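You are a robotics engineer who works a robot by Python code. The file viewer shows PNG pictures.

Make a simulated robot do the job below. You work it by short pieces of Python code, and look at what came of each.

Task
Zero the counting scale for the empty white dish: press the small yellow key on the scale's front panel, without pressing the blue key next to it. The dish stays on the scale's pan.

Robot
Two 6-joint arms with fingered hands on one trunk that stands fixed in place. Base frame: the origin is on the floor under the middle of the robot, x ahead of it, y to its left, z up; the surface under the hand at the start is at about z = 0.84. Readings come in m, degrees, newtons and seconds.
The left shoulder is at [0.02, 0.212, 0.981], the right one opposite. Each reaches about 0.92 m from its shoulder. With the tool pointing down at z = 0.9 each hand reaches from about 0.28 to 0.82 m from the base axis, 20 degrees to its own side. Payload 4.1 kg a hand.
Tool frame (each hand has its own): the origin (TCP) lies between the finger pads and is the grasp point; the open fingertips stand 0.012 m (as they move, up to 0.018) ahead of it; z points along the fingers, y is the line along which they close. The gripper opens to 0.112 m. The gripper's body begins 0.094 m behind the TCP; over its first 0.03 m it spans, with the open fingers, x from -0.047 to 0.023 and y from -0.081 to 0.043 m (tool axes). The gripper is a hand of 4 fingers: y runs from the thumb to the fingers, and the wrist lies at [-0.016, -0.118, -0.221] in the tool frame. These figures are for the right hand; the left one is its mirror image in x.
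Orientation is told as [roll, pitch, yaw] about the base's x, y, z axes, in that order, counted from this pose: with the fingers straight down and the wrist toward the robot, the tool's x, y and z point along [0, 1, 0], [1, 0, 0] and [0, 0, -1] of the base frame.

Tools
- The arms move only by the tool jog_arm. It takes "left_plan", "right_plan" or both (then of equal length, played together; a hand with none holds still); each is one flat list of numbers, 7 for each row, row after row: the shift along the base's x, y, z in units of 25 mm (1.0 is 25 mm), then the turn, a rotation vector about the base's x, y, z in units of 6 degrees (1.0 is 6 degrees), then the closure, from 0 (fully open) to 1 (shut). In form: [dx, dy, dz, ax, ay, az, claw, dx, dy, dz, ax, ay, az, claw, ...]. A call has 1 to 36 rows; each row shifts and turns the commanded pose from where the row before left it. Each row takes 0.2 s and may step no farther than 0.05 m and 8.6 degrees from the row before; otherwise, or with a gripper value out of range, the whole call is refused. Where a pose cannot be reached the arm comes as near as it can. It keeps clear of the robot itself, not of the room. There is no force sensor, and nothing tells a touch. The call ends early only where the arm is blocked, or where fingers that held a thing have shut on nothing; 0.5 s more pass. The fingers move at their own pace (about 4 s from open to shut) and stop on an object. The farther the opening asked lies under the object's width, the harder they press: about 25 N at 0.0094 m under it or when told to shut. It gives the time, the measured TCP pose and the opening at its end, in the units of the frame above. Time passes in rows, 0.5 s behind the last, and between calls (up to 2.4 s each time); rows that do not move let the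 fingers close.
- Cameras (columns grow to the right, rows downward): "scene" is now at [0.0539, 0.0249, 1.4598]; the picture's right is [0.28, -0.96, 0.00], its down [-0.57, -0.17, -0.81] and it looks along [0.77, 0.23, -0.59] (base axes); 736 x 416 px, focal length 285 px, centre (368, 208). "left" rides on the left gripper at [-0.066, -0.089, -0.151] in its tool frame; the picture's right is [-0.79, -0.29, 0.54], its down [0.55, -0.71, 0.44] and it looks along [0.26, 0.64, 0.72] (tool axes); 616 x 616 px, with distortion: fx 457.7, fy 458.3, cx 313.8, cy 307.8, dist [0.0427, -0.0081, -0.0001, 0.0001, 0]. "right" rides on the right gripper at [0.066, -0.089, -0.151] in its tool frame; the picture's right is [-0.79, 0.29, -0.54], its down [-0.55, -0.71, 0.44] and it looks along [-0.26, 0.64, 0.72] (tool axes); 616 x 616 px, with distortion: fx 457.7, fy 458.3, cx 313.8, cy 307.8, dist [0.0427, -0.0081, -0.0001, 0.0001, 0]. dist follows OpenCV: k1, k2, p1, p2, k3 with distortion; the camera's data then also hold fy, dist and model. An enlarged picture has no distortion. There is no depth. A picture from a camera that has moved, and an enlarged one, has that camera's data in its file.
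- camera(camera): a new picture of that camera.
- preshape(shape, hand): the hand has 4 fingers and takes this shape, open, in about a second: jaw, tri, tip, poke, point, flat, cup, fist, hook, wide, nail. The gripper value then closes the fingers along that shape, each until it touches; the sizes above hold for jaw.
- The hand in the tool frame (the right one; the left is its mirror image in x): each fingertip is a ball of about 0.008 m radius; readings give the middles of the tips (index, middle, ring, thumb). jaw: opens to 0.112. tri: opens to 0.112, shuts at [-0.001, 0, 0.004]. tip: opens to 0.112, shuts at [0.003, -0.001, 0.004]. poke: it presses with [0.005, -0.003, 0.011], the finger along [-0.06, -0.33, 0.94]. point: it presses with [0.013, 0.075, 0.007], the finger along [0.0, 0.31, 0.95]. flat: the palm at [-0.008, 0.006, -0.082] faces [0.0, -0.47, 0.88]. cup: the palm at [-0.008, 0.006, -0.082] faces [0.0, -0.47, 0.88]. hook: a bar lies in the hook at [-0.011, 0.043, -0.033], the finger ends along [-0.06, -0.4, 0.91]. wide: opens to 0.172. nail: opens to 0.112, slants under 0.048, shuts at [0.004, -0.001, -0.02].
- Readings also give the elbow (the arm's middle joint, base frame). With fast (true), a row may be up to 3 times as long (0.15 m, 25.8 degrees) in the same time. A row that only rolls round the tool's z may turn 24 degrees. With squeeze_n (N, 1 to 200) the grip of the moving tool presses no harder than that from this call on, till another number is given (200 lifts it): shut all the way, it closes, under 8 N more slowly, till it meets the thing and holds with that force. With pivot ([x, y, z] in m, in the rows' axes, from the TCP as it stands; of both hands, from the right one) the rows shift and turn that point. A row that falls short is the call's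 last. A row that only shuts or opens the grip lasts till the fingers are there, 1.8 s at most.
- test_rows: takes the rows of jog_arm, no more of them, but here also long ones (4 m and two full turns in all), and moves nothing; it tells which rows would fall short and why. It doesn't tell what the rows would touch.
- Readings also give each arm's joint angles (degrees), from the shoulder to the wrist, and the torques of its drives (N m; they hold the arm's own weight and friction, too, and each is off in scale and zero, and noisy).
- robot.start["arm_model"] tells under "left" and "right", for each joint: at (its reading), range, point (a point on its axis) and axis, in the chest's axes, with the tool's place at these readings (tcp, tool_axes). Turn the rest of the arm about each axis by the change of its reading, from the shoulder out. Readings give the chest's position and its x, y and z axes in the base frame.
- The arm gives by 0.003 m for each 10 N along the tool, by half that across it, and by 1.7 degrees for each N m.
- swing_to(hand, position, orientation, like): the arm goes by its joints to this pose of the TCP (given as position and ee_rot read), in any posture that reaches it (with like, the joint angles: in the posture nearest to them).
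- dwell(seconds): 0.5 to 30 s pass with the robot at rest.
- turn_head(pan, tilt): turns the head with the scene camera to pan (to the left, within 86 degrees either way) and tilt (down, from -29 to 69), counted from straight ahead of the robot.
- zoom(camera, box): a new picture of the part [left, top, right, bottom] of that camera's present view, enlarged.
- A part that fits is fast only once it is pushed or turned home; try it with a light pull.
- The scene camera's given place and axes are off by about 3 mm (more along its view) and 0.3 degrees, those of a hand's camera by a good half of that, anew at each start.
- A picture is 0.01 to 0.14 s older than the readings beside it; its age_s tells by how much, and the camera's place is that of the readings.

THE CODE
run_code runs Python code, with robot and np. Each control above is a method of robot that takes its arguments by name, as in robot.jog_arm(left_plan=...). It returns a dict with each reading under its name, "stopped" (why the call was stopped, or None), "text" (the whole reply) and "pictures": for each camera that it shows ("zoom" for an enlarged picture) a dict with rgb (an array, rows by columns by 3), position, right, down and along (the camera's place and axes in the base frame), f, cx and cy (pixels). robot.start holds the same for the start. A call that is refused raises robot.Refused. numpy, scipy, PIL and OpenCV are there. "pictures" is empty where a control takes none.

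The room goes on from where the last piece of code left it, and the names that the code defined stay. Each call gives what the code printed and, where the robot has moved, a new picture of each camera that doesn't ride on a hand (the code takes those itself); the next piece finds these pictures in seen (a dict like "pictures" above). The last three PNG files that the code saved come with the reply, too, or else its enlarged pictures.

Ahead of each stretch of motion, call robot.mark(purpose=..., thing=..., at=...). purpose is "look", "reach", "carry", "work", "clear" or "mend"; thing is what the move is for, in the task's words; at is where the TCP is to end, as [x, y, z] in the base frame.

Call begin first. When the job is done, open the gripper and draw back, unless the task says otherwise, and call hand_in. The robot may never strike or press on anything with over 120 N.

Request:
begin()

```text
The code runs in /workdir/runs/start0.
t: 0.0
left_position: [0.5712, 0.2564, 1.0966]
left_ee_rot: [0.0, 0.0, 3.2]
left_width: 0.1116
left_shape: jaw
left_fingertips: [[-0.0119, 0.0623, 0.0039], [0.0108, 0.0641, 0.0042], [0.0339, 0.0638, -0.0001], [-0.0001, -0.0629, 0.003]]
left_joint angles: [-14.9, 17.0, 0.0, 89.9, -38.7, 45.9, 32.0]
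left_joint torques: [-2.32, -12.73, 0.41, -7.36, -1.04, -0.56, -0.03]
left_elbow: [0.1581, 0.2957, 1.3193]
right_position: [0.5045, -0.1454, 1.0925]
right_ee_rot: [0.0, 0.0, 3.2]
right_width: 0.1118
right_shape: jaw
right_fingertips: [[0.0116, 0.0628, 0.0041], [-0.0113, 0.0639, 0.0045], [-0.034, 0.0646, 0.0002], [0.0001, -0.0652, 0.0029]]
right_joint angles: [-29.2, 11.5, 0.0, 106.4, -46.3, 44.3, 48.3]
right_joint torques: [-3.33, -8.76, 0.15, -8.0, -1.12, -0.61, 0.1]
right_elbow: [0.1159, -0.2823, 1.3338]
chest position: [0.0005, 0.0018, 0.9799]
chest axes: [[1.0, 0.0, 0.0], [0.0, 1.0, 0.0], [0.0, 0.0, 1.0]]
head pan, tilt: [16.5, 36.1]
at 0 s; pictures: scene
```

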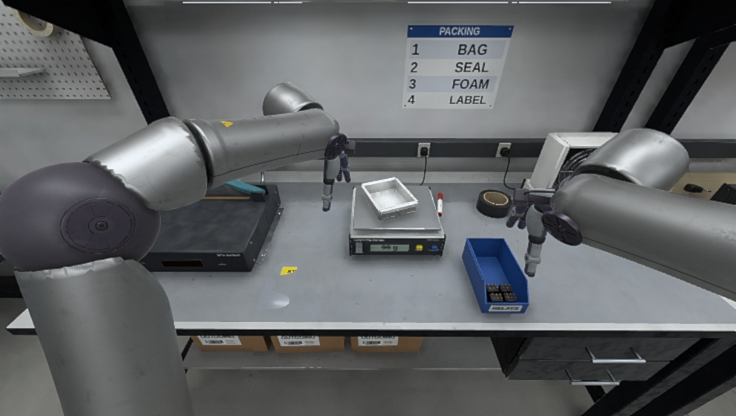

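```python
from PIL import Image
z=robot.zoom(camera="scene",box=[335,165,460,275])
p=z['pictures']['zoom']; print({k:v for k,v in p.items() if k!='rgb'}, p['rgb'].shape)
Z0=p
Image.fromarray(p['rgb']).save('z0.png')
L0=robot.camera(camera='left')['pictures']['left'];R0=robot.camera(camera='right')['pictures']['right']
Image.fromarray(L0['rgb']).save('l0.png');Image.fromarray(R0['rgb']).save('r0.png')
for p in (L0,R0):print({k:v for k,v in p.items() if k!='rgb'})
print(robot.start['arm_model'])
print({k:v for k,v in robot.start['pictures']['scene'].items() if k!='rgb'})
```

```text
{'position': array([0.0539, 0.0249, 1.4598]), 'right': array([ 0.2845, -0.9587,  0.    ]), 'down': array([-0.5653, -0.1677, -0.8077]), 'along': array([ 0.7743,  0.2298, -0.5896]), 'f': 1078.6, 'cx': 256.4, 'cy': 162.6, 'age_s': 0.047} (416, 736, 3)
{'position': array([0.4863, 0.1862, 1.2474]), 'right': array([-0.2421, -0.8068, -0.539 ]), 'down': array([-0.7404,  0.5126, -0.4347]), 'along': array([ 0.6271,  0.2937, -0.7215]), 'f': 457.7, 'cx': 313.8, 'cy': 307.8, 'fy': 458.3, 'dist': array([ 0.0427, -0.0081, -0.0001,  0.0001,  0.    ]), 'model': 'radial', 'age_s': 0.021}
{'position': array([ 0.4103, -0.0844,  1.2438]), 'right': array([ 0.3282, -0.7754,  0.5395]), 'down': array([-0.679 , -0.5907, -0.4359]), 'along': array([ 0.6566, -0.2233, -0.7204]), 'f': 457.7, 'cx': 313.8, 'cy': 307.8, 'fy': 458.3, 'dist': array([ 0.0427, -0.0081, -0.0001,  0.0001,  0.    ]), 'model': 'radial', 'age_s': 0.035}
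{'left': {'at': [-14.88, 16.98, 0.0, 89.93, -38.7, 45.93, 32.05], 'range': [[-129.0, 129.0], [-84.0, 118.0], [0.0, 0.0], [2.0, 147.0], [-164.0, 164.0], [-115.0, 115.0], [-172.0, 172.0]], 'point': [[0.02, 0.1566, -0.1514], [0.02, 0.2119, 0.0], [0.0515, 0.2407, 0.1032], [0.1586, 0.2958, 0.3371], [0.2519, 0.2754, 0.3537], [0.452, 0.2667, 0.3376], [0.4941, 0.2691, 0.2817]], 'axis': [[0.0, 0.3429, 0.9394], [0.2568, 0.9079, -0.3314], [0.0, 0.0, 0.0], [0.2568, 0.9079, -0.3314], [-0.9247, 0.3305, 0.1889], [0.3761, 0.8698, 0.3193], [-0.6009, -0.0333, 0.7986]], 'slides': [False, False, False, False, False, False, False], 'tcp': [0.571, 0.2568, 0.1162], 'tool_axes': [[-0.0554, 0.9985, -0.0001], [0.9985, 0.0554, 0.0], [0.0, -0.0001, -1.0]]}, 'right': {'at': [-29.21, 11.55, 0.0, 106.36, -46.27, 44.33, 48.33], 'range': [[-129.0, 129.0], [-84.0, 118.0], [0.0, 0.0], [2.0, 147.0], [-164.0, 164.0], [-115.0, 115.0], [-172.0, 172.0]], 'point': [[0.02, -0.1566, -0.1514], [0.02, -0.2119, 0.0], [0.0395, -0.2392, 0.1065], [0.1161, -0.284, 0.3542], [0.2002, -0.2364, 0.361], [0.3871, -0.1679, 0.3334], [0.4292, -0.1656, 0.2775]], 'axis': [[0.0, 0.3429, -0.9394], [-0.488, 0.8199, 0.2993], [0.0, 0.0, 0.0], [-0.488, 0.8199, 0.2993], [0.7714, 0.5656, -0.2917], [-0.6325, 0.6308, -0.4495], [0.6009, 0.0334, -0.7986]], 'slides': [False, False, False, False, False, False, False], 'tcp': [0.5042, -0.1449, 0.112], 'tool_axes': [[-0.0554, 0.9985, 0.0], [0.9985, 0.0554, 0.0], [0.0, 0.0, -1.0]]}}
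{'position': array([0.0539, 0.0249, 1.4598]), 'right': array([ 0.2845, -0.9587,  0.    ]), 'down': array([-0.5653, -0.1677, -0.8077]), 'along': array([ 0.7743,  0.2298, -0.5896]), 'f': 285.2, 'cx': 368.0, 'cy': 208.0, 'age_s': 0.047}
at 0 s; pictures: z0.png, l0.png, r0.png
```

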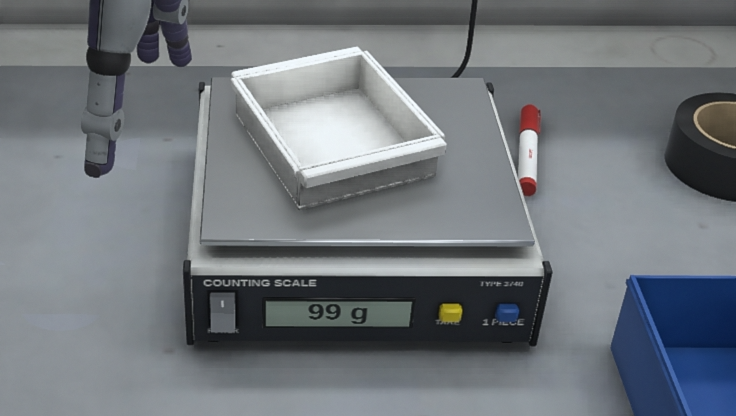

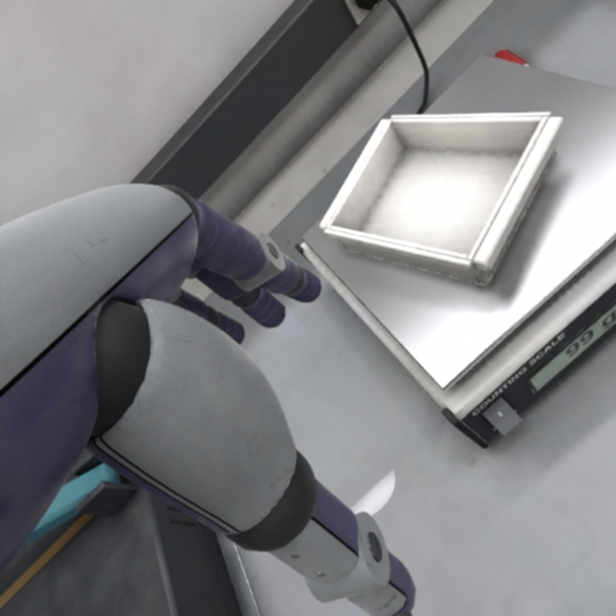

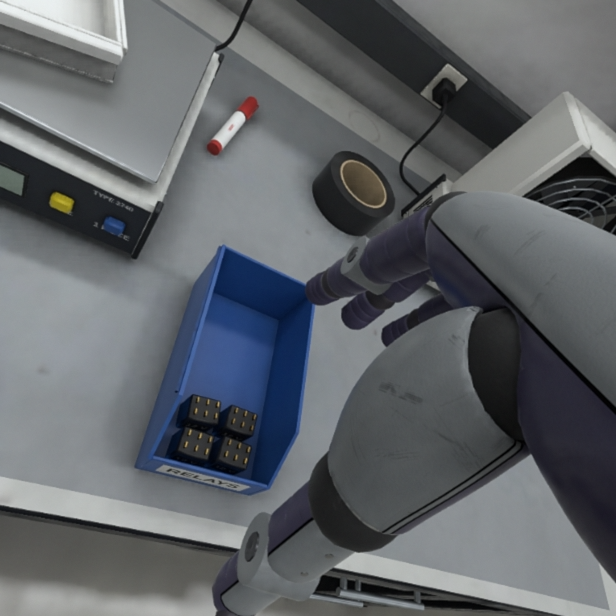

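```python
def zm(cam,box,name):
    p=robot.zoom(camera=cam,box=box)['pictures']['zoom']
    Image.fromarray(p['rgb']).save(name); print(name,{k:v for k,v in p.items() if k!='rgb'}, p['rgb'].shape)
    return p
ZS=zm('scene',[395,228,455,262],'zs.png')
ZR=zm('right',[30,140,180,290],'zr.png')
ZL=zm('left',[420,280,616,476],'zl.png')
```

```text
zs.png {'position': array([0.0539, 0.0249, 1.4598]), 'right': array([ 0.2845, -0.9587,  0.    ]), 'down': array([-0.5653, -0.1677, -0.8077]), 'along': array([ 0.7743,  0.2298, -0.5896]), 'f': 3489.7, 'cx': -329.4, 'cy': -244.7, 'age_s': 0.047} (416, 736, 3)
zr.png {'position': array([ 0.4103, -0.0844,  1.2438]), 'right': array([ 0.3282, -0.7754,  0.5395]), 'down': array([-0.679 , -0.5907, -0.4359]), 'along': array([ 0.6566, -0.2233, -0.7204]), 'f': 1897.4, 'cx': 1162.4, 'cy': 688.5, 'age_s': 0.035} (616, 616, 3)
zl.png {'position': array([0.4863, 0.1862, 1.2474]), 'right': array([-0.2421, -0.8068, -0.539 ]), 'down': array([-0.7404,  0.5126, -0.4347]), 'along': array([ 0.6271,  0.2937, -0.7215]), 'f': 1450.5, 'cx': -330.0, 'cy': 87.7, 'age_s': 0.021} (616, 616, 3)
at 0 s; pictures: zs.png, zr.png, zl.png
```

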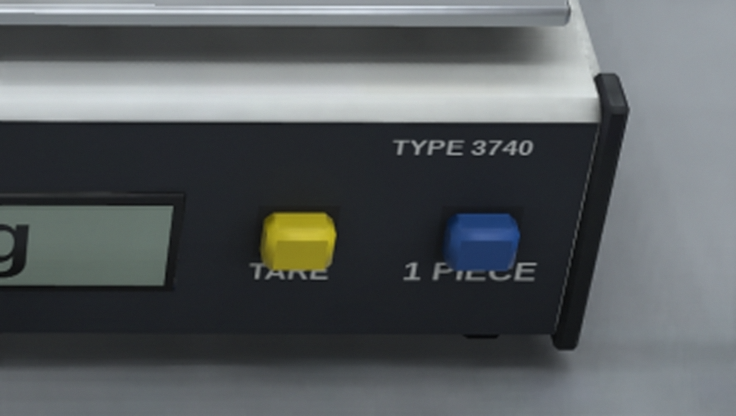

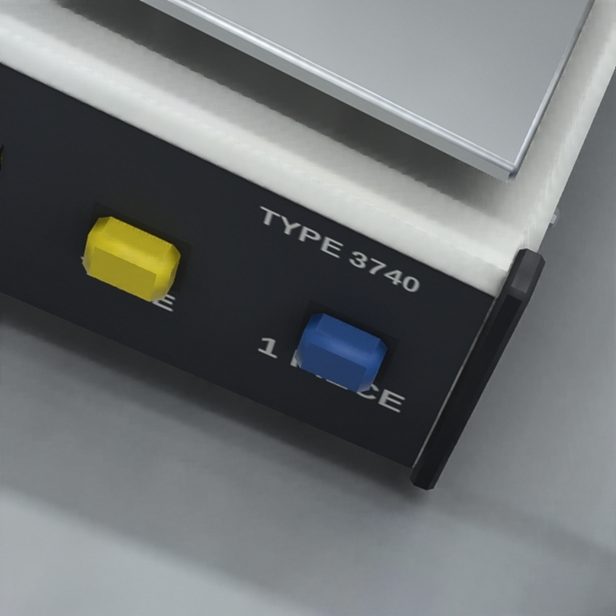

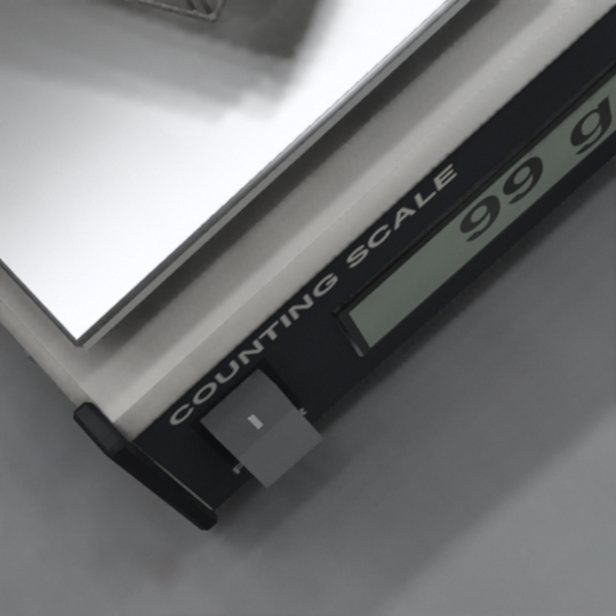

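```python
import cv2
def ray(p,uv):
    if 'dist' in p:
        K=np.array([[p['f'],0,p['cx']],[0,p['fy'],p['cy']],[0,0,1]])
        x,y=cv2.undistortPoints(np.array([[uv]],float),K,np.array(p['dist']))[0,0]
    else: x,y=(uv[0]-p['cx'])/p['f'],(uv[1]-p['cy'])/p['f']
    d=p['along']+x*p['right']+y*p['down']
    return np.array(p['position']),d/np.linalg.norm(d)
def tri(*obs):
    A=np.zeros((3,3));b=np.zeros(3);rs=[ray(*o) for o in obs]
    for o,d in rs:
        M=np.eye(3)-np.outer(d,d);A+=M;b+=M@o
    X=np.linalg.solve(A,b)
    return X.round(4),[round(float(np.linalg.norm(np.cross(X-o,d))),4) for o,d in rs]
def proj(p,X):
    v=np.array(X)-p['position'];return np.array([p['cx']+p['f']*(v@p['right'])/(v@p['along']),p['cy']+p['f']*(v@p['down'])/(v@p['along'])])
for n,a,b in [('yel',(301,254),(123,274)),('blue',(485,256),(334,367)),('pan TR',(598,123),(497,295)),('pan BR',(553,335),(413,468)),('pan corner',(569,9),(514,167)),('3740',(532,148),(418,286)),('T',(394,141),(262,208)),('E',(534,281),(397,411)),('1',(414,262),(274,341)),('bumper bot',(565,348),(423,488))]:
    print(n,tri((ZS,a),(ZR,b)))
for n,a,b in [('panel TL',(191,276),(134,440)),('pan L',(201,241),(79,340)),('lcd TL',(266,301),(349,312)),('lcd BL',(266,326),(370,347)),('bumper',(191,344),(206,527))]:
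    print(n,tri((Z0,a),(ZL,b)))
ZS2=zm('scene',[345,228,405,262],'zs2.png')
```

```text
yel (array([0.6598, 0.049 , 0.8819]), [0.0041, 0.0041])
blue (array([0.6719, 0.0074, 0.8816]), [0.0041, 0.0041])
pan TR (array([ 0.6902, -0.0121,  0.9126]), [0.004, 0.004])
pan BR (array([ 0.6858, -0.0126,  0.8477]), [0.0046, 0.0046])
pan corner (array([ 7.042e-01, -8.000e-04,  9.329e-01]), [0.0038, 0.0038])
3740 (array([0.6841, 0.0015, 0.9066]), [0.004, 0.004])
T (array([0.6746, 0.0326, 0.9088]), [0.004, 0.004])
E (array([ 0.6825, -0.0052,  0.8671]), [0.0042, 0.0042])
1 (array([0.6764, 0.0229, 0.8707]), [0.0045, 0.0045])
bumper bot (array([ 0.6854, -0.0164,  0.8443]), [0.005, 0.005])
panel TL (array([0.6045, 0.2378, 0.9275]), [0.0004, 0.0004])
pan L (array([0.6222, 0.2356, 0.9471]), [0.0003, 0.0003])
lcd TL (array([0.6176, 0.1847, 0.905 ]), [0.0001, 0.0001])
lcd BL (array([0.6178, 0.1847, 0.879 ]), [0.0001, 0.0001])
bumper (array([0.6024, 0.2411, 0.8584]), [0.0009, 0.0009])
zs2.png {'position': array([0.0539, 0.0249, 1.4598]), 'right': array([ 0.2845, -0.9587,  0.    ]), 'down': array([-0.5653, -0.1677, -0.8077]), 'along': array([ 0.7743,  0.2298, -0.5896]), 'f': 3489.7, 'cx': 282.4, 'cy': -244.7, 'age_s': 0.047} (416, 736, 3)
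at 0 s; pictures: zs2.png
```

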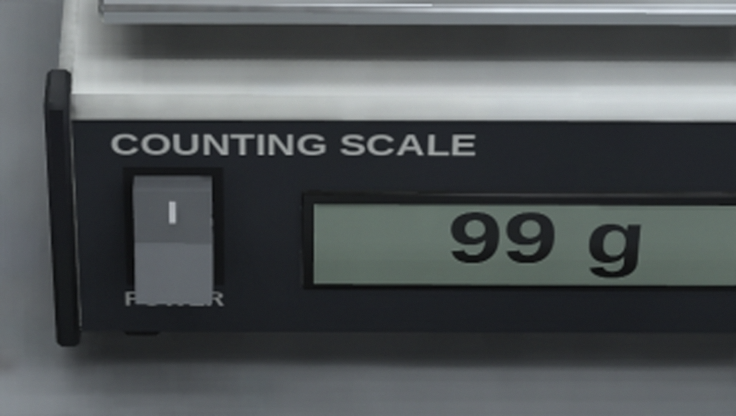

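```python
ZS3=zm('scene',[345,170,455,232],'zs3.png')
ZR2=zm('right',[0,0,280,280],'zr2.png')
ZL2=zm('left',[290,20,616,346],'zl2.png')
```

```text
zs3.png {'position': array([0.0539, 0.0249, 1.4598]), 'right': array([ 0.2845, -0.9587,  0.    ]), 'down': array([-0.5653, -0.1677, -0.8077]), 'along': array([ 0.7743,  0.2298, -0.5896]), 'f': 1908.3, 'cx': 153.9, 'cy': 254.8, 'age_s': 0.047} (416, 736, 3)
zr2.png {'position': array([ 0.4103, -0.0844,  1.2438]), 'right': array([ 0.3282, -0.7754,  0.5395]), 'down': array([-0.679 , -0.5907, -0.4359]), 'along': array([ 0.6566, -0.2233, -0.7204]), 'f': 1024.9, 'cx': 690.3, 'cy': 676.6, 'age_s': 0.035} (616, 616, 3)
zl2.png {'position': array([0.4863, 0.1862, 1.2474]), 'right': array([-0.2421, -0.8068, -0.539 ]), 'down': array([-0.7404,  0.5126, -0.4347]), 'along': array([ 0.6271,  0.2937, -0.7215]), 'f': 877.8, 'cx': 45.8, 'cy': 542.8, 'age_s': 0.021} (616, 616, 3)
at 0 s; pictures: zs3.png, zr2.png, zl2.png
```

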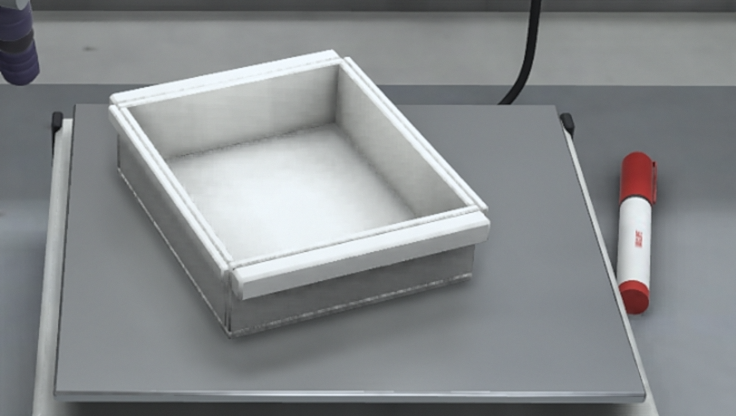

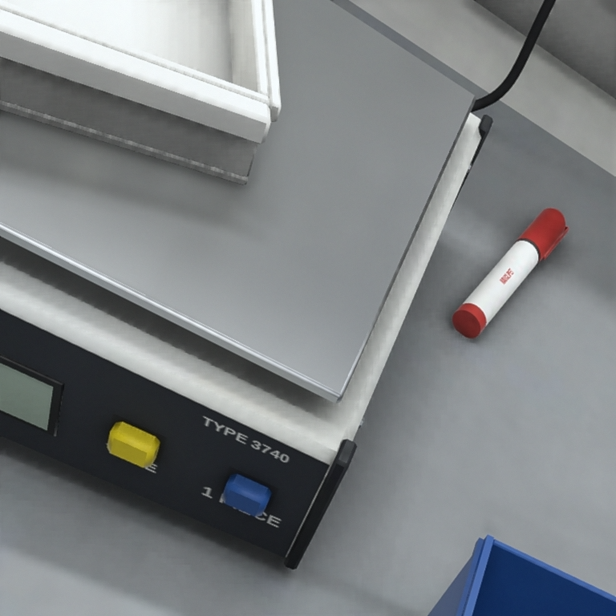

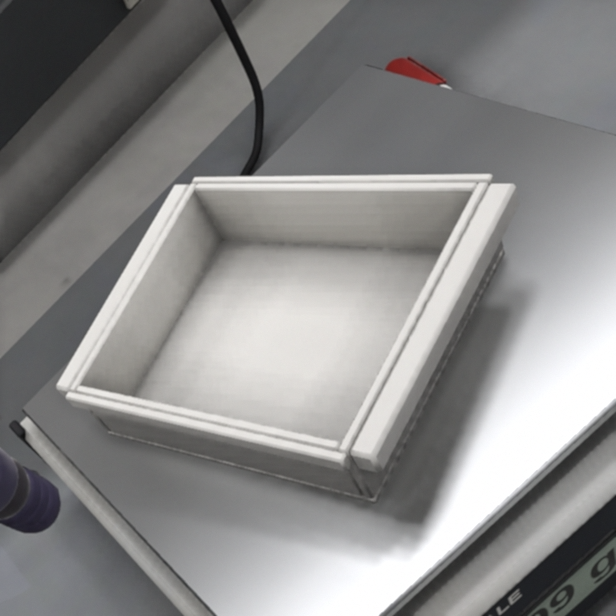

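```python
from scipy.spatial.transform import Rotation as Rot
from PIL import ImageDraw
B0=np.array([[0,1,0],[1,0,0],[0,0,-1.]]).T
def Rtool(rpy): return Rot.from_euler('xyz',rpy,degrees=True).as_matrix()@B0
S=robot.start
ZH1=zm('scene',[290,160,390,217],'zh1.png')
ZH2=zm('scene',[460,205,600,284],'zh2.png')
for p,h,n in((ZH1,'left','zh1.png'),(ZH2,'right','zh2.png')):
    im=Image.fromarray(p['rgb']).resize((1472,832),Image.LANCZOS);d=ImageDraw.Draw(im)
    for t in S[h+'_fingertips']:
        X=np.array(S[h+'_position'])+Rtool(S[h+'_ee_rot'])@np.array(t)
        u=proj(p,X)*2;r=2*0.008*p['f']/((X-p['position'])@p['along']);print(h,X.round(4),(u/2).round(1))
        d.ellipse([u[0]-r,u[1]-r,u[0]+r,u[1]+r],outline='red')
    im.save(n)
```

```text
zh1.png {'position': array([0.0539, 0.0249, 1.4598]), 'right': array([ 0.2845, -0.9587,  0.    ]), 'down': array([-0.5653, -0.1677, -0.8077]), 'along': array([ 0.7743,  0.2298, -0.5896]), 'f': 2081.6, 'cx': 572.4, 'cy': 350.3, 'age_s': 0.047} (416, 736, 3)
zh2.png {'position': array([0.0539, 0.0249, 1.4598]), 'right': array([ 0.2845, -0.9587,  0.    ]), 'down': array([-0.5653, -0.1677, -0.8077]), 'along': array([ 0.7743,  0.2298, -0.5896]), 'f': 1499.4, 'cx': -483.7, 'cy': 16.1, 'age_s': 0.047} (416, 736, 3)
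left [0.6341 0.248  1.0927] [430.6 150.3]
left [0.6346 0.2708 1.0924] [369.4 140.8]
left [0.633  0.2938 1.0967] [305.  122.7]
left [0.5084 0.2528 1.0936] [273.1 352.4]
right [ 0.5666 -0.1303  1.0884] [277.7 109.7]
right [ 0.5689 -0.1531  1.088 ] [340.4 117.5]
right [ 0.5709 -0.1757  1.0923] [407.8 116.5]
right [ 0.4394 -0.1489  1.0896] [385.3 362.8]
at 0 s; pictures: zh1.png, zh2.png
```

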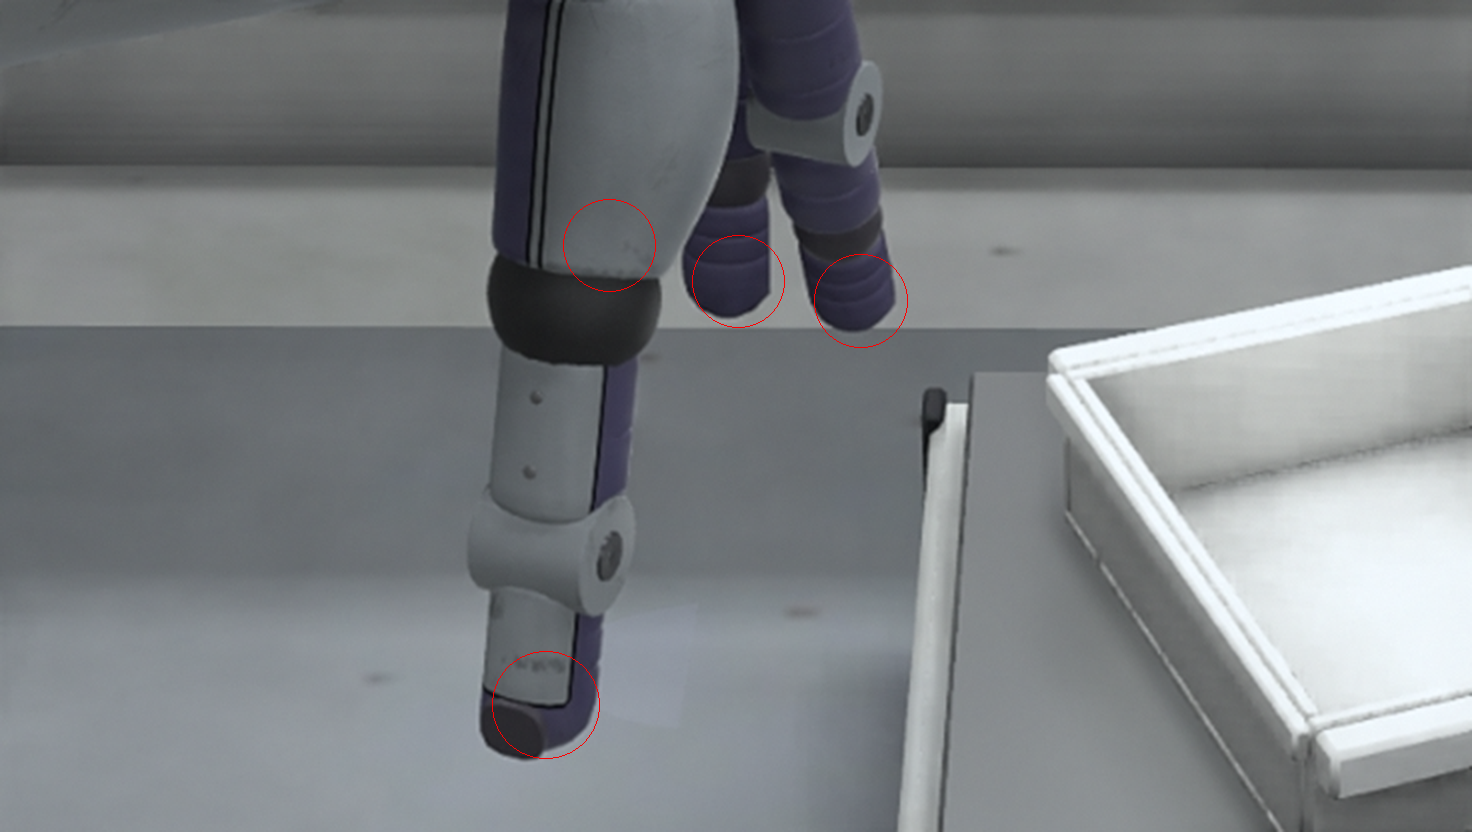

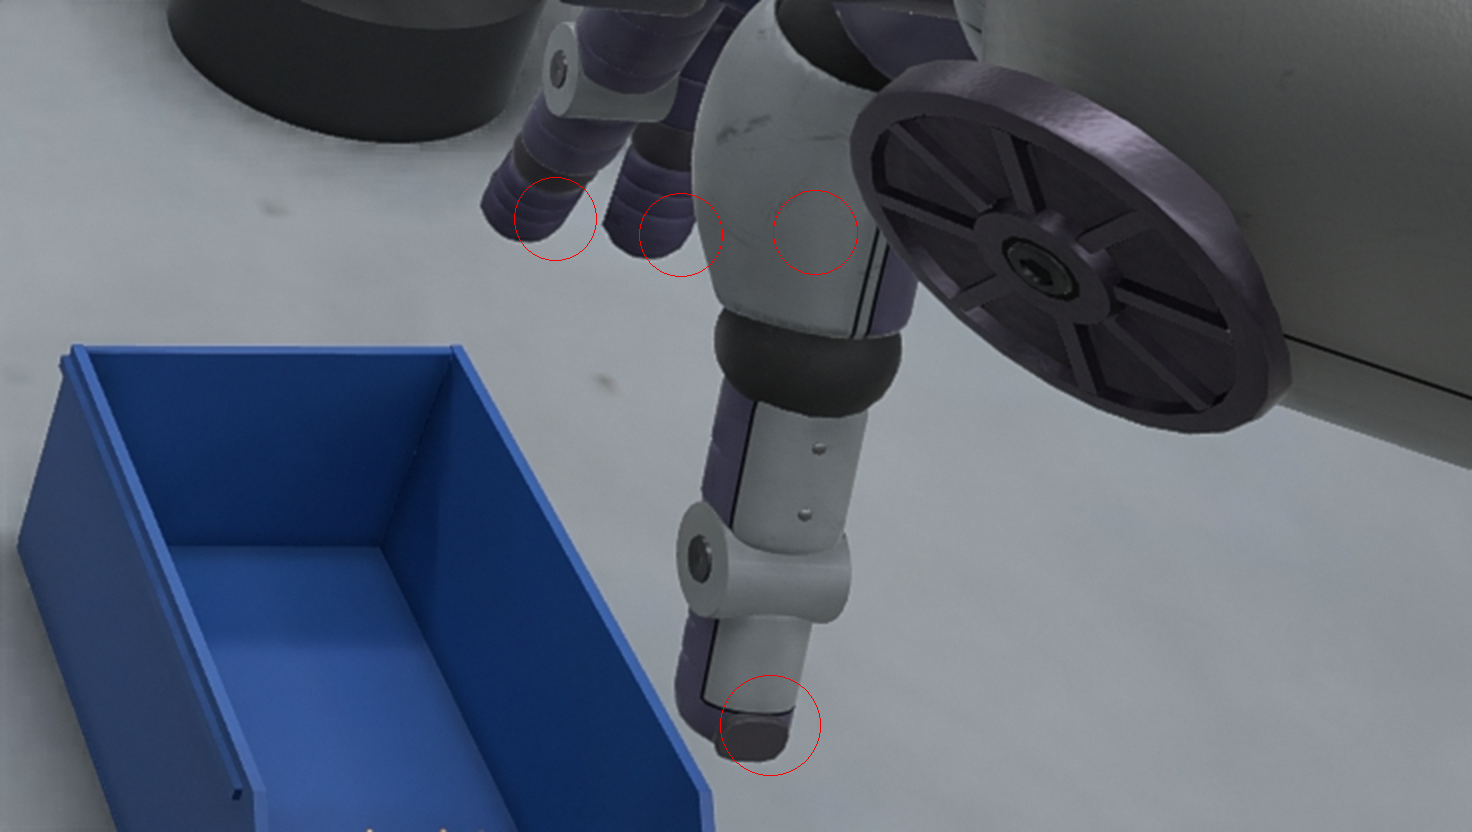

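```python
from scipy.optimize import least_squares
S0=S['pictures']['scene']
for p in (Z0,ZS,ZS2,ZS3,ZH1,ZH2,S0): p['id']='s'
for p in (R0,ZR,ZR2): p['id']='r'
for p in (L0,ZL,ZL2): p['id']='l'
OBS={
'yel':[(ZS,(301,254)),(ZR,(123,274))],
'blue':[(ZS,(485,256)),(ZR,(334,367))],
'pTR':[(ZS,(598,123)),(ZR,(497,295))],
'pBR':[(ZS,(553,335)),(ZR,(413,468))],
'panFR':[(ZS,(569,7)),(ZR,(516,166))],
'3740':[(ZS,(532,148)),(ZR,(418,286))],
'T':[(ZS,(394,141)),(ZR,(262,208))],
'E':[(ZS,(534,281)),(ZR,(397,411))],
'1':[(ZS,(414,262)),(ZR,(274,341))],
'lcdTR':[(ZS,(173,206)),(ZR2,(53,387))],
'lcdBR':[(ZS,(165,285)),(ZR2,(47,430))],
'pTL':[(ZS2,(73,120)),(ZL,(134,440))],
'lcdTL':[(ZS2,(314,205)),(ZL,(349,312))],
'lcdBL':[(ZS2,(314,284)),(ZL,(370,347))],
'sw':[(ZS2,(172,212)),(ZL,(255,421))],
'Escale':[(ZS2,(475,136)),(ZL,(451,165))],
'panFL':[(ZS3,(55,391)),(ZL,(78,339))],
'panBL':[(ZS3,(75,104)),(ZL2,(23,408))],
'panBR':[(ZS3,(555,105)),(ZL2,(366,66)),(ZR2,(475,96))],
'dishFR':[(ZS3,(470,207)),(ZL2,(476,190)),(ZR2,(258,93))],
'dishFL':[(ZS3,(234,261)),(ZL2,(341,442))],
'dishBL':[(ZS3,(128,108)),(ZL2,(80,385))],
'dishBR':[(ZS3,(339,63)),(ZL2,(196,191))],
'dishbot':[(ZS3,(472,277)),(ZL2,(504,252)),(ZR2,(246,182))],
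'marktxt':[(ZS3,(639,240)),(ZR2,(507,276))],
'binBL':[(ZH2,(38,173)),(ZR2,(488,537))],
'binBR':[(ZH2,(230,173)),(R0,(316,288))],
}
KN=[(ZH1,(426,144),[0.6341,0.248,1.0927]),(ZH1,(364,137),[0.6346,0.2708,1.0924]),(ZH2,(262,101),[0.5666,-0.1303,1.0884]),(ZH2,(323,109),[0.5689,-0.1531,1.088])]
del OBS['binBR']
def cray(p,uv,c):
    o,d=ray(p,uv);return o+c[:3],Rot.from_rotvec(c[3:]).apply(d)
def BA(OBS,KN,sig):
    ids=list(sig);names=list(OBS)
    x0=np.concatenate([np.zeros(6*len(ids))]+[tri(*OBS[n])[0] for n in names])
    def un(x): return {k:x[6*i:6*i+6] for i,k in enumerate(ids)},{n:x[6*len(ids)+3*i:][:3] for i,n in enumerate(names)}
    def res(x):
        C,P=un(x);r=[]
        for k in ids: r+=list(C[k][:3]/sig[k][0])+list(C[k][3:]/np.radians(sig[k][1]))
        for n in names:
            for p,uv in OBS[n]:
                o,d=cray(p,uv,C[p['id']]);r+=list(np.cross(P[n]-o,d)/0.0006)
        for p,uv,X in KN:
            o,d=cray(p,uv,C[p['id']]);r+=list(np.cross(np.array(X)-o,d)/0.0015)
        for g in (['panFR','panFL','panBL','panBR'],['pTR','pTL'],['lcdTL','lcdTR'],['lcdBL','lcdBR']):
            zz=np.array([P[n][2] for n in g]);r+=list((zz-zz.mean())/0.0005)
        return np.array(r)
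    s=least_squares(res,x0,x_scale=0.001);print('cost',s.cost,len(s.fun))
    cov=np.linalg.inv(s.jac.T@s.jac);print('sd yel',np.sqrt(np.diag(cov))[6*len(ids):][:3])
    return un(s.x)
C,P=BA(OBS,KN,{'s':(0.003,0.3),'r':(0.002,0.25),'l':(0.002,0.25)})
for k in C:print(k,(C[k][:3]*1000).round(1),np.degrees(C[k][3:]).round(2))
for n in P:print(n,P[n].round(4))
v=P['pTL']-P['pTR'];print('yaw',np.degrees(np.arctan2(-v[0],v[1])))
def onz(p,uv,z):
    o,d=cray(p,uv,C[p['id']]);return (o+d*(z-o[2])/d[2]).round(4)
print('bin',onz(R0,(180,393),P['binBL'][2]),onz(R0,(136,466),0.845),onz(ZH2,(9,274),0.845),onz(ZH2,(125,396),P['binBL'][2]))
print('table edge',onz(S0,(300,330),0.845),onz(S0,(500,332),0.845))
```

```text
cost 8.389103783439737 205
sd yel [0.00292336 0.00103743 0.00313588]
s [-4.1 -1.2  3.3] [-0.07  0.21 -0.25]
r [1.8 1.6 0.2] [0.16 0.06 0.04]
l [-0.5 -1.3  0.2] [-0.1  -0.2   0.07]
yel [0.6546 0.0468 0.8863]
blue [0.6665 0.0056 0.8861]
pTR [ 0.6811 -0.0141  0.9203]
pBR [ 0.6815 -0.014   0.8507]
panFR [ 0.6935 -0.0033  0.9421]
3740 [ 6.766e-01 -5.000e-04  9.128e-01]
T [0.6677 0.0303 0.9147]
E [ 0.6773 -0.0068  0.8712]
1 [0.6709 0.021  0.8752]
lcdTR [0.6525 0.0774 0.8955]
lcdBR [0.6523 0.0772 0.8701]
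pTL [0.6082 0.2369 0.9204]
lcdTL [0.6222 0.183  0.8955]
lcdBL [0.6219 0.1829 0.87  ]
sw [0.6081 0.2134 0.898 ]
Escale [0.6339 0.148  0.9158]
panFL [0.6255 0.2348 0.942 ]
panBL [0.844  0.2978 0.9421]
panBR [0.9114 0.0595 0.9422]
dishFR [0.7521 0.0834 0.9811]
dishFL [0.6847 0.1734 0.9805]
dishBL [0.7932 0.2539 0.9776]
dishBR [0.8555 0.164  0.982 ]
dishbot [0.7522 0.0789 0.9432]
marktxt [0.9283 0.0061 0.8564]
binBL [ 0.7007 -0.0773  0.9197]
yaw 16.18861081461486
bin [ 0.5591 -0.118   0.9197] [ 0.5222 -0.1287  0.845 ] [ 0.6984 -0.0764  0.845 ] [ 0.5563 -0.1169  0.9197]
table edge [0.355  0.2765 0.845 ] [ 0.4795 -0.167   0.845 ]
at 0 s; pictures: none, as the robot has not moved
```

```python
yaw=16.2;n=np.array([np.cos(np.radians(yaw)),np.sin(np.radians(yaw)),0]);tl=np.array([-n[1],n[0],0]);up=np.array([0,0,1.])
KEY=P['yel'].copy()
tipc=np.array([0.013,0.0725,-0.0006])
Rg=Rtool([0,-30,yaw]);goal=KEY-n*0.038-Rg@tipc
print(goal)
robot.mark(purpose='reach',thing='small yellow key',at=goal.tolist())
r=robot.preshape(shape='point',hand='right');print(r['text'])
ZH3=zm('scene',[460,180,620,270],'zh3.png')
R1=robot.camera(camera='right')['pictures']['right'];Image.fromarray(R1['rgb']).save('r1.png')
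```

```text
[0.56174597 0.00630316 0.8495756 ]
t: 1.6
left_position: [0.5712, 0.2564, 1.0966]
left_ee_rot: [0.0, 0.0, 3.2]
left_width: 0.1116
left_shape: jaw
left_fingertips: [[-0.0119, 0.0623, 0.0039], [0.0108, 0.0641, 0.0042], [0.0339, 0.0638, -0.0001], [-0.0001, -0.0629, 0.003]]
left_joint angles: [-14.9, 17.0, 0.0, 89.9, -38.7, 45.9, 32.0]
left_joint torques: [-2.36, -13.02, 0.34, -7.2, -1.03, -0.54, -0.03]
left_elbow: [0.1581, 0.2957, 1.3193]
right_position: [0.5045, -0.1453, 1.0926]
right_ee_rot: [0.0, 0.0, 3.2]
right_width: 0.0
right_shape: point
right_fingertips: [[0.0123, 0.0751, -0.0008], [-0.0106, -0.0224, -0.0454], [-0.027, -0.026, -0.0474], [0.0199, 0.0375, -0.0296]]
right_joint angles: [-29.2, 11.5, 0.0, 106.4, -46.3, 44.3, 48.4]
right_joint torques: [-3.02, -8.62, 0.18, -8.02, -1.12, -0.61, 0.08]
right_elbow: [0.1159, -0.2823, 1.3338]
chest position: [0.0005, 0.0018, 0.9799]
chest axes: [[1.0, 0.0, 0.0], [0.0, 1.0, 0.0], [0.0, 0.0, 1.0]]
head pan, tilt: [16.5, 36.1]
zh3.png {'position': array([0.0539, 0.0249, 1.4598]), 'right': array([ 0.2845, -0.9587,  0.    ]), 'down': array([-0.5653, -0.1677, -0.8077]), 'along': array([ 0.7743,  0.2298, -0.5896]), 'f': 1312.0, 'cx': -423.2, 'cy': 129.8, 'age_s': 0.044} (416, 736, 3)
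at 2 s; pictures: scene, zh3.png, r1.png
```

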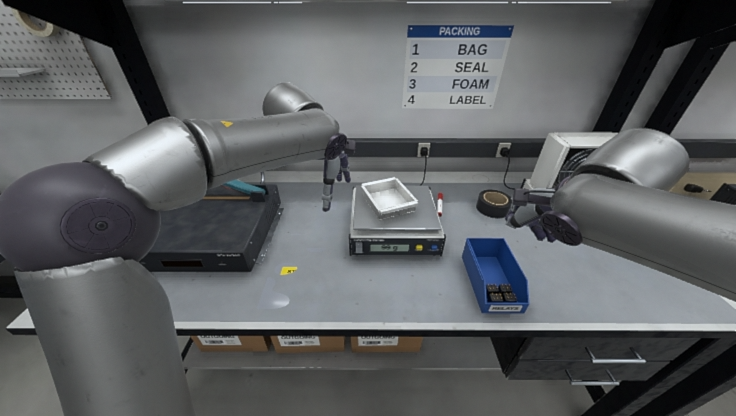

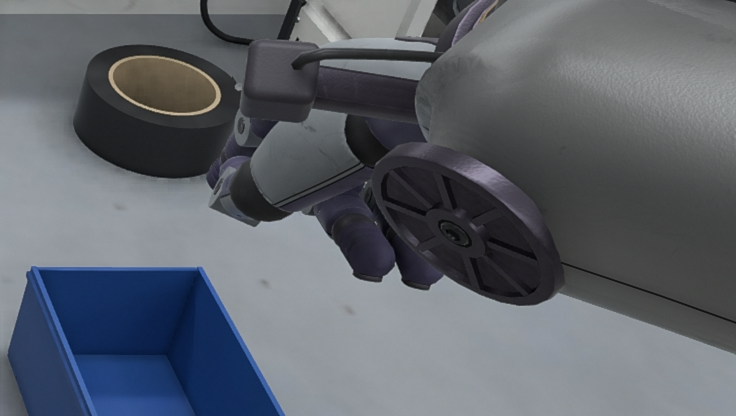

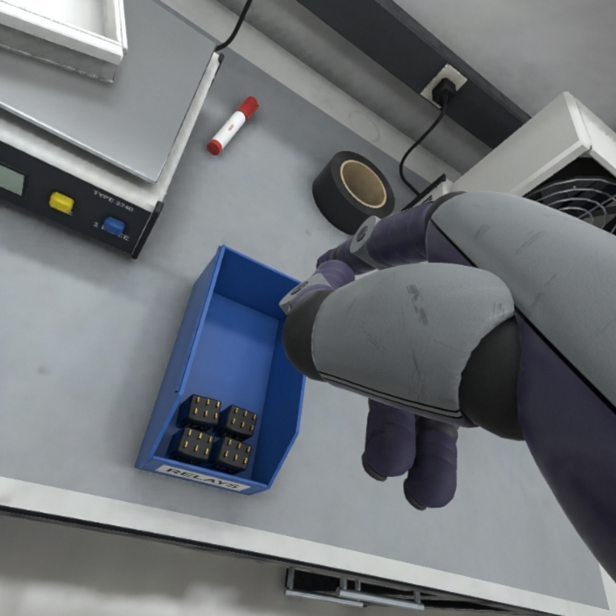

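```python
tipc=np.array([0.0126,0.074,-0.0007])
Rg=Rtool([0,-30,22]);goal=KEY-n*0.033-Rg@tipc
p0=np.array(r['right_position']);Rs=Rtool(r['right_ee_rot'])
rv=Rot.from_matrix(Rg@Rs.T).as_rotvec()
N=13
s=np.linspace(0,1,N+1);s=s*s*(3-2*s)
c1=p0+np.array([0.0,0.09,-0.04]);c2=goal-n*0.04+up*0.07
pts=np.array([(1-t)**3*p0+3*(1-t)**2*t*c1+3*(1-t)*t*t*c2+t**3*goal for t in s])
rows=[]
for i in range(N):
    rows+=list((pts[i+1]-pts[i])/0.025)+list(np.degrees(rv)*(s[i+1]-s[i])/6)+[0]
    Ri=Rot.from_rotvec(rv*s[i+1]).as_matrix()@Rs
    f=lambda q:np.round([(pts[i+1]+Ri@np.array(q)-KEY)@n,(pts[i+1]+Ri@np.array(q)-KEY)@tl,(pts[i+1]+Ri@np.array(q))[2]],3)
    print(f(tipc),f([-0.052,-0.03,-0.035]),f([-0.016,-0.118,-0.221]),f([0.066,-0.089,-0.151]))
rows=[float(x) for x in rows]
print(goal,robot.test_rows(right_plan=rows)['text'])
```

```text
[-0.122 -0.142  1.092] [-0.237 -0.182  1.125] [-0.317 -0.128  1.31 ] [-0.27  -0.054  1.241]
[-0.118 -0.13   1.087] [-0.234 -0.171  1.118] [-0.319 -0.118  1.301] [-0.271 -0.044  1.232]
[-0.112 -0.111  1.078] [-0.228 -0.156  1.104] [-0.321 -0.104  1.284] [-0.273 -0.029  1.217]
[-0.105 -0.09   1.063] [-0.22  -0.138  1.083] [-0.323 -0.088  1.258] [-0.274 -0.012  1.193]
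[-0.095 -0.069  1.042] [-0.211 -0.121  1.056] [-0.325 -0.074  1.225] [-0.274  0.004  1.163]
[-0.085 -0.049  1.016] [-0.199 -0.105  1.024] [-0.325 -0.062  1.186] [-0.274  0.017  1.126]
[-0.075 -0.033  0.988] [-0.187 -0.093  0.989] [-0.323 -0.054  1.143] [-0.272  0.027  1.086]
[-0.064 -0.02   0.96 ] [-0.174 -0.084  0.955] [-0.321 -0.05   1.1  ] [-0.269  0.033  1.046]
[-0.054 -0.011  0.934] [-0.162 -0.078  0.924] [-0.317 -0.049  1.06 ] [-0.265  0.036  1.009]
[-0.046 -0.005  0.913] [-0.15  -0.076  0.898] [-0.313 -0.05   1.027] [-0.261  0.035  0.978]
[-0.039 -0.002  0.898] [-0.141 -0.075  0.879] [-0.309 -0.053  1.002] [-0.257  0.034  0.954]
[-0.035 -0.     0.889] [-0.135 -0.075  0.868] [-0.306 -0.055  0.987] [-0.255  0.032  0.94 ]
[-0.033  0.     0.886] [-0.133 -0.075  0.864] [-0.305 -0.056  0.981] [-0.254  0.031  0.935]
[0.56855144 0.00205681 0.848739  ] right hand would fall short: row 9, 10, 11, 12 (row 9: joint 4 at its end (1 is at the shoulder); short by 0.018 m and 2.0 degrees; another posture of the arm reaches the last pose)
right fingertips at the last pose, as now bent (base frame): [[0.623, 0.038, 0.887], [0.533, -0.024, 0.877], [0.535, -0.04, 0.877], [0.577, 0.027, 0.893]]
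at 2 s; pictures: scene
```

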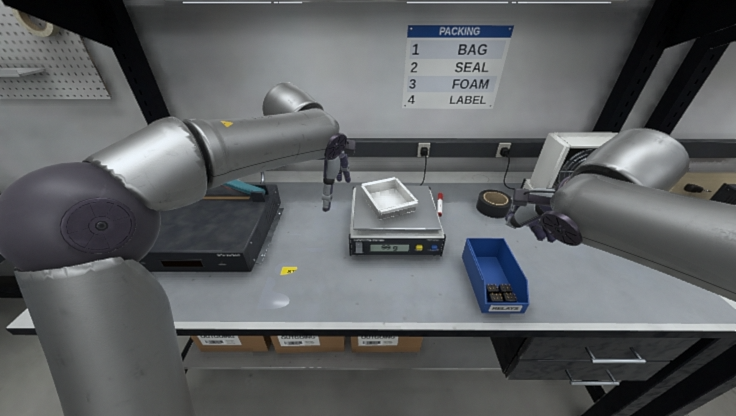

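```python
AM=S['arm_model'];CH=np.array([0,0,0.9805])
def fk(h,q):
    m=AM[h];R=np.eye(3);t=np.zeros(3);J=[]
    for i in range(7):
        a=np.array(m['axis'][i]);p=np.array(m['point'][i]);J.append(R@p+t+CH)
        if np.linalg.norm(a)<.5:continue
        Ri=Rot.from_rotvec(a/np.linalg.norm(a)*np.radians(q[i]-m['at'][i])).as_matrix()
        t=R@(p-Ri@p)+t;R=R@Ri
    return R@np.array(m['tcp'])+t+CH,R@np.array(m['tool_axes']).T,J
def ik(h,p,R,q0):
    def f(q):
        a,b,_=fk(h,q);return np.r_[a-p,0.3*Rot.from_matrix(b@R.T).as_rotvec(),q[2]*1e-3]
    s=least_squares(f,q0,x_scale=10);return s.x,np.abs(s.fun).max()
def path(rpy,h='right',N=13,verbose=False,back=0.033):
    tc=tipc*np.array([1 if h=='right' else -1,1,1])
    Rg=Rtool(rpy);goal=KEY-n*back-Rg@tc
    p0=np.array(r[h+'_position']);Rs=Rtool(r[h+'_ee_rot']);rv=Rot.from_matrix(Rg@Rs.T).as_rotvec()
    s=np.linspace(0,1,N+1);s=s*s*(3-2*s)
    c1=p0+np.array([0.0,0.09 if h=='right' else -0.09,-0.04]);c2=goal-n*0.04+up*0.07
    pts=np.array([(1-t)**3*p0+3*(1-t)**2*t*c1+3*(1-t)*t*t*c2+t**3*goal for t in s])
    q=np.array(r[h+'_joint angles']);rows=[];Q=[]
    for i in range(N):
        rows+=list((pts[i+1]-pts[i])/0.025)+list(np.degrees(rv)*(s[i+1]-s[i])/6)+[0]
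        Ri=Rot.from_rotvec(rv*s[i+1]).as_matrix()@Rs
        q,e=ik(h,pts[i+1],Ri,q);Q.append(q)
        f=lambda q:np.round([(pts[i+1]+Ri@np.array(q)-KEY)@n,(pts[i+1]+Ri@np.array(q)-KEY)@tl,(pts[i+1]+Ri@np.array(q))[2]],3)
        if verbose:print(q.round(0),round(e,4),f(tc),f([-0.052,-0.03,-0.035]),f([-0.016,-0.118,-0.221]),f([0.066,-0.089,-0.151]))
    return [float(x) for x in rows],goal,np.array(Q)
rows,goal,Q=path([0,-30,22],verbose=True)
print(np.round(fk('right',Q[-1])[2],3))
for h,L in (('right',[[0,-20,22],[0,-20,16],[0,-30,10],[0,-25,5],[0,-30,0],[0,-20,0],[0,-15,16],[0,-10,16],[-15,-25,16],[15,-25,16],[0,-30,35],[0,-30,45]]),('left',[[0,-30,16],[0,-30,0],[0,-20,16]])):
  for rpy in L:
    rows,goal,Q=path(rpy,h);print(h,rpy,Q[-1].round(0),np.abs(np.diff(Q,axis=0)).max(0).round(0))
```

```text
[-29.  12.  -0. 107. -47.  43.  49.] 0.0 [-0.122 -0.142  1.092] [-0.237 -0.182  1.125] [-0.317 -0.128  1.31 ] [-0.27  -0.054  1.241]
[-30.  12.  -0. 110. -51.  40.  53.] 0.0 [-0.118 -0.13   1.087] [-0.234 -0.171  1.118] [-0.319 -0.118  1.301] [-0.271 -0.044  1.232]
[-30.  12.   0. 114. -58.  36.  61.] 0.0 [-0.112 -0.111  1.078] [-0.228 -0.156  1.104] [-0.321 -0.104  1.284] [-0.273 -0.029  1.217]
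[-30.  13.   0. 120. -71.  30.  73.] 0.0 [-0.105 -0.09   1.063] [-0.22  -0.138  1.083] [-0.323 -0.088  1.258] [-0.274 -0.012  1.193]
[-27.  15.   0. 126. -93.  25.  93.] 0.0 [-0.095 -0.069  1.042] [-0.211 -0.121  1.056] [-0.325 -0.074  1.225] [-0.274  0.004  1.163]
[ -22.   18.    0.  129. -121.   23.  117.] 0.0 [-0.085 -0.049  1.016] [-0.199 -0.105  1.024] [-0.325 -0.062  1.186] [-0.274  0.017  1.126]
[ -18.   23.    0.  129. -145.   26.  136.] 0.0 [-0.075 -0.033  0.988] [-0.187 -0.093  0.989] [-0.323 -0.054  1.143] [-0.272  0.027  1.086]
[ -15.   29.    0.  129. -161.   32.  148.] 0.0 [-0.064 -0.02   0.96 ] [-0.174 -0.084  0.955] [-0.321 -0.05   1.1  ] [-0.269  0.033  1.046]
[ -13.   34.   -0.  129. -171.   39.  155.] 0.0 [-0.054 -0.011  0.934] [-0.162 -0.078  0.924] [-0.317 -0.049  1.06 ] [-0.265  0.036  1.009]
[ -11.   39.   -0.  127. -177.   45.  158.] 0.0 [-0.046 -0.005  0.913] [-0.15  -0.076  0.898] [-0.313 -0.05   1.027] [-0.261  0.035  0.978]
[  -9.   43.    0.  126. -182.   49.  159.] 0.0 [-0.039 -0.002  0.898] [-0.141 -0.075  0.879] [-0.309 -0.053  1.002] [-0.257  0.034  0.954]
[  -8.   45.    0.  125. -184.   51.  159.] 0.0 [-0.035 -0.     0.889] [-0.135 -0.075  0.868] [-0.306 -0.055  0.987] [-0.255  0.032  0.94 ]
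[  -8.   46.    0.  125. -185.   52.  160.] 0.0 [-0.033  0.     0.886] [-0.133 -0.075  0.864] [-0.305 -0.056  0.981] [-0.254  0.031  0.935]
[[ 0.02  -0.157  0.829]
 [ 0.02  -0.212  0.981]
 [ 0.1   -0.228  1.057]
 [ 0.311 -0.254  1.212]
 [ 0.36  -0.219  1.137]
 [ 0.377 -0.093  0.981]
 [ 0.437 -0.069  0.954]]
right [0, -20, 22] [ -11.   41.    0.  121. -176.   34.  155.] [ 4.  5.  0.  5. 24.  5. 20.]
right [0, -20, 16] [ -15.   42.   -0.  125. -164.   41.  151.] [ 3.  5.  0.  5. 21.  4. 18.]
right [0, -30, 10] [ -17.   48.   -0.  129. -164.   63.  157.] [ 3.  6.  0.  6. 22.  7. 20.]
right [0, -25, 5] [ -22.   47.    0.  128. -151.   58.  155.] [ 2.  5.  0.  5. 18.  6. 18.]
right [0, -30, 0] [ -25.   51.    0.  129. -147.   68.  158.] [ 1.  6.  0.  5. 18.  7. 18.]
right [0, -20, 0] [ -26.   45.    0.  126. -137.   53.  150.] [ 1.  5.  0.  4. 15.  4. 16.]
right [0, -15, 16] [ -16.   40.    0.  123. -156.   33.  145.] [ 3.  4.  0.  4. 19.  4. 16.]
right [0, -10, 16] [ -18.   39.    0.  121. -145.   26.  135.] [ 3.  4.  0.  4. 16.  4. 14.]
right [-15, -25, 16] [ -23.   47.   -0.  128. -149.   60.  140.] [ 1.  5.  0.  5. 17.  6. 16.]
right [15, -25, 16] [  -5.   44.    0.  119. -197.   39.  180.] [ 6.  5.  0.  6. 33.  7. 29.]
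right [0, -30, 35] [  -2.   45.   -0.  113. -214.   37.  175.] [ 7.  5.  0.  6. 39.  8. 31.]
right [0, -30, 45] [  -1.   45.   -0.  101. -245.   31.  200.] [10.  6.  0. 12. 70. 10. 64.]
left [0, -30, 16] [ -26.   51.    0.  131. -131.   75.  161.] [ 2.  6.  0.  8. 18.  8. 22.]
left [0, -30, 0] [ -13.   46.   -0.  135. -159.   69.  159.] [ 1.  6.  0.  9. 24.  9. 24.]
left [0, -20, 16] [ -28.   45.   -0.  128. -123.   60.  152.] [ 2.  5.  0.  7. 14.  5. 19.]
at 2 s; pictures: none, as the robot has not moved
```

```python
rows,goal,Q=path([0,-25,6],N=14,verbose=True)
t=robot.test_rows(right_plan=rows+list(n*0.033/0.025)+[0,0,0,0]);print(t['text'])
if 'would fall short' not in t['text'] or 'no row' in t['text'].lower():
    robot.mark(purpose='reach',thing='small yellow key',at=goal.tolist())
    r2=robot.jog_arm(right_plan=rows);print(goal,r2['text'])
    R2=robot.camera(camera='right')['pictures']['right'];Image.fromarray(R2['rgb']).save('r2.png')
    ZR3=zm('right',[240,160,420,340],'zr3.png')
```

```text
[-29.  12.   0. 107. -47.  44.  50.] 0.0 [-0.122 -0.143  1.092] [-0.238 -0.183  1.126] [-0.317 -0.128  1.311] [-0.27  -0.054  1.241]
[-30.  12.  -0. 109. -50.  42.  54.] 0.0 [-0.119 -0.133  1.088] [-0.235 -0.172  1.119] [-0.317 -0.117  1.303] [-0.269 -0.044  1.234]
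[-31.  12.  -0. 113. -56.  39.  61.] 0.0 [-0.114 -0.117  1.08 ] [-0.231 -0.157  1.108] [-0.318 -0.101  1.29 ] [-0.268 -0.028  1.221]
[-32.  13.  -0. 117. -65.  36.  71.] 0.0 [-0.107 -0.099  1.067] [-0.225 -0.139  1.092] [-0.319 -0.082  1.27 ] [-0.267 -0.009  1.202]
[-31.  15.   0. 122. -79.  33.  85.] 0.0 [-0.1   -0.079  1.049] [-0.218 -0.119  1.07 ] [-0.319 -0.061  1.243] [-0.265  0.011  1.177]
[-30.  18.  -0. 126. -96.  31. 102.] 0.0 [-0.091 -0.059  1.027] [-0.21  -0.1    1.043] [-0.319 -0.041  1.211] [-0.262  0.031  1.147]
[ -28.   22.    0.  129. -113.   33.  119.] 0.0 [-0.082 -0.041  1.002] [-0.202 -0.083  1.012] [-0.318 -0.023  1.175] [-0.259  0.049  1.113]
[ -26.   27.   -0.  130. -126.   37.  132.] 0.0 [-0.072 -0.027  0.975] [-0.192 -0.068  0.981] [-0.316 -0.007  1.138] [-0.255  0.064  1.078]
[ -25.   32.   -0.  131. -136.   42.  141.] 0.0 [-0.062 -0.015  0.95 ] [-0.182 -0.058  0.951] [-0.313  0.004  1.101] [-0.25   0.075  1.044]
[ -24.   37.    0.  130. -143.   47.  147.] 0.0 [-0.053 -0.008  0.928] [-0.173 -0.051  0.924] [-0.31   0.012  1.069] [-0.244  0.083  1.013]
[ -23.   41.   -0.  130. -147.   51.  151.] 0.0 [-0.045 -0.003  0.91 ] [-0.165 -0.047  0.903] [-0.307  0.016  1.042] [-0.24   0.087  0.988]
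[ -22.   44.   -0.  129. -150.   54.  153.] 0.0 [-0.039 -0.001  0.897] [-0.158 -0.045  0.887] [-0.304  0.018  1.022] [-0.235  0.089  0.969]
[ -21.   46.    0.  129. -152.   56.  154.] 0.0 [-0.035 -0.     0.889] [-0.153 -0.044  0.877] [-0.302  0.019  1.009] [-0.233  0.09   0.958]
[ -21.   46.    0.  128. -153.   57.  154.] 0.0 [-0.033  0.     0.886] [-0.151 -0.044  0.873] [-0.301  0.019  1.005] [-0.231  0.09   0.954]
every row is in reach
right fingertips at the last pose, as now bent (base frame): [[0.655, 0.048, 0.887], [0.55, 0.013, 0.887], [0.548, -0.004, 0.887], [0.608, 0.05, 0.897]]
[0.55783817 0.01810477 0.85443705] t: 4.9
left_position: [0.5712, 0.2564, 1.0966]
left_ee_rot: [0.0, 0.0, 3.2]
left_width: 0.1116
left_shape: jaw
left_fingertips: [[-0.0119, 0.0623, 0.0039], [0.0108, 0.0641, 0.0042], [0.0339, 0.0638, -0.0001], [-0.0001, -0.0629, 0.003]]
left_joint angles: [-14.9, 17.0, 0.0, 89.9, -38.7, 45.9, 32.1]
left_joint torques: [-2.63, -12.87, 0.36, -7.52, -1.01, -0.5, -0.06]
left_elbow: [0.1581, 0.2957, 1.3193]
right_position: [0.5562, 0.0177, 0.8539]
right_ee_rot: [0.2, -24.7, 5.8]
right_width: 0.1055
right_shape: point
right_fingertips: [[0.0133, 0.0722, -0.0005], [-0.0114, -0.0241, -0.0501], [-0.0271, -0.0272, -0.0561], [0.0202, 0.0331, -0.0287]]
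right_joint angles: [-21.0, 46.3, 0.0, 128.4, -152.6, 56.8, 154.6]
right_joint torques: [-5.07, -15.03, 0.1, -4.75, -0.31, 1.01, 0.05]
right_elbow: [0.2957, -0.192, 1.2335]
right joints allow a turn about the tool's z of: [40.0, -10.0]
chest position: [0.0006, 0.0018, 0.9799]
chest axes: [[1.0, 0.0, -0.0001], [0.0, 1.0, 0.0], [0.0001, 0.0, 1.0]]
head pan, tilt: [16.5, 36.1]
zr3.png {'position': array([0.4064, 0.0681, 0.9555]), 'right': array([ 0.1161, -0.7864,  0.6067]), 'down': array([-0.4042, -0.5953, -0.6944]), 'along': array([ 0.9073, -0.1646, -0.387 ]), 'f': 1569.1, 'cx': 252.7, 'cy': 504.7, 'age_s': 0.024} (616, 616, 3)
at 5 s; pictures: scene, r2.png, zr3.png
```

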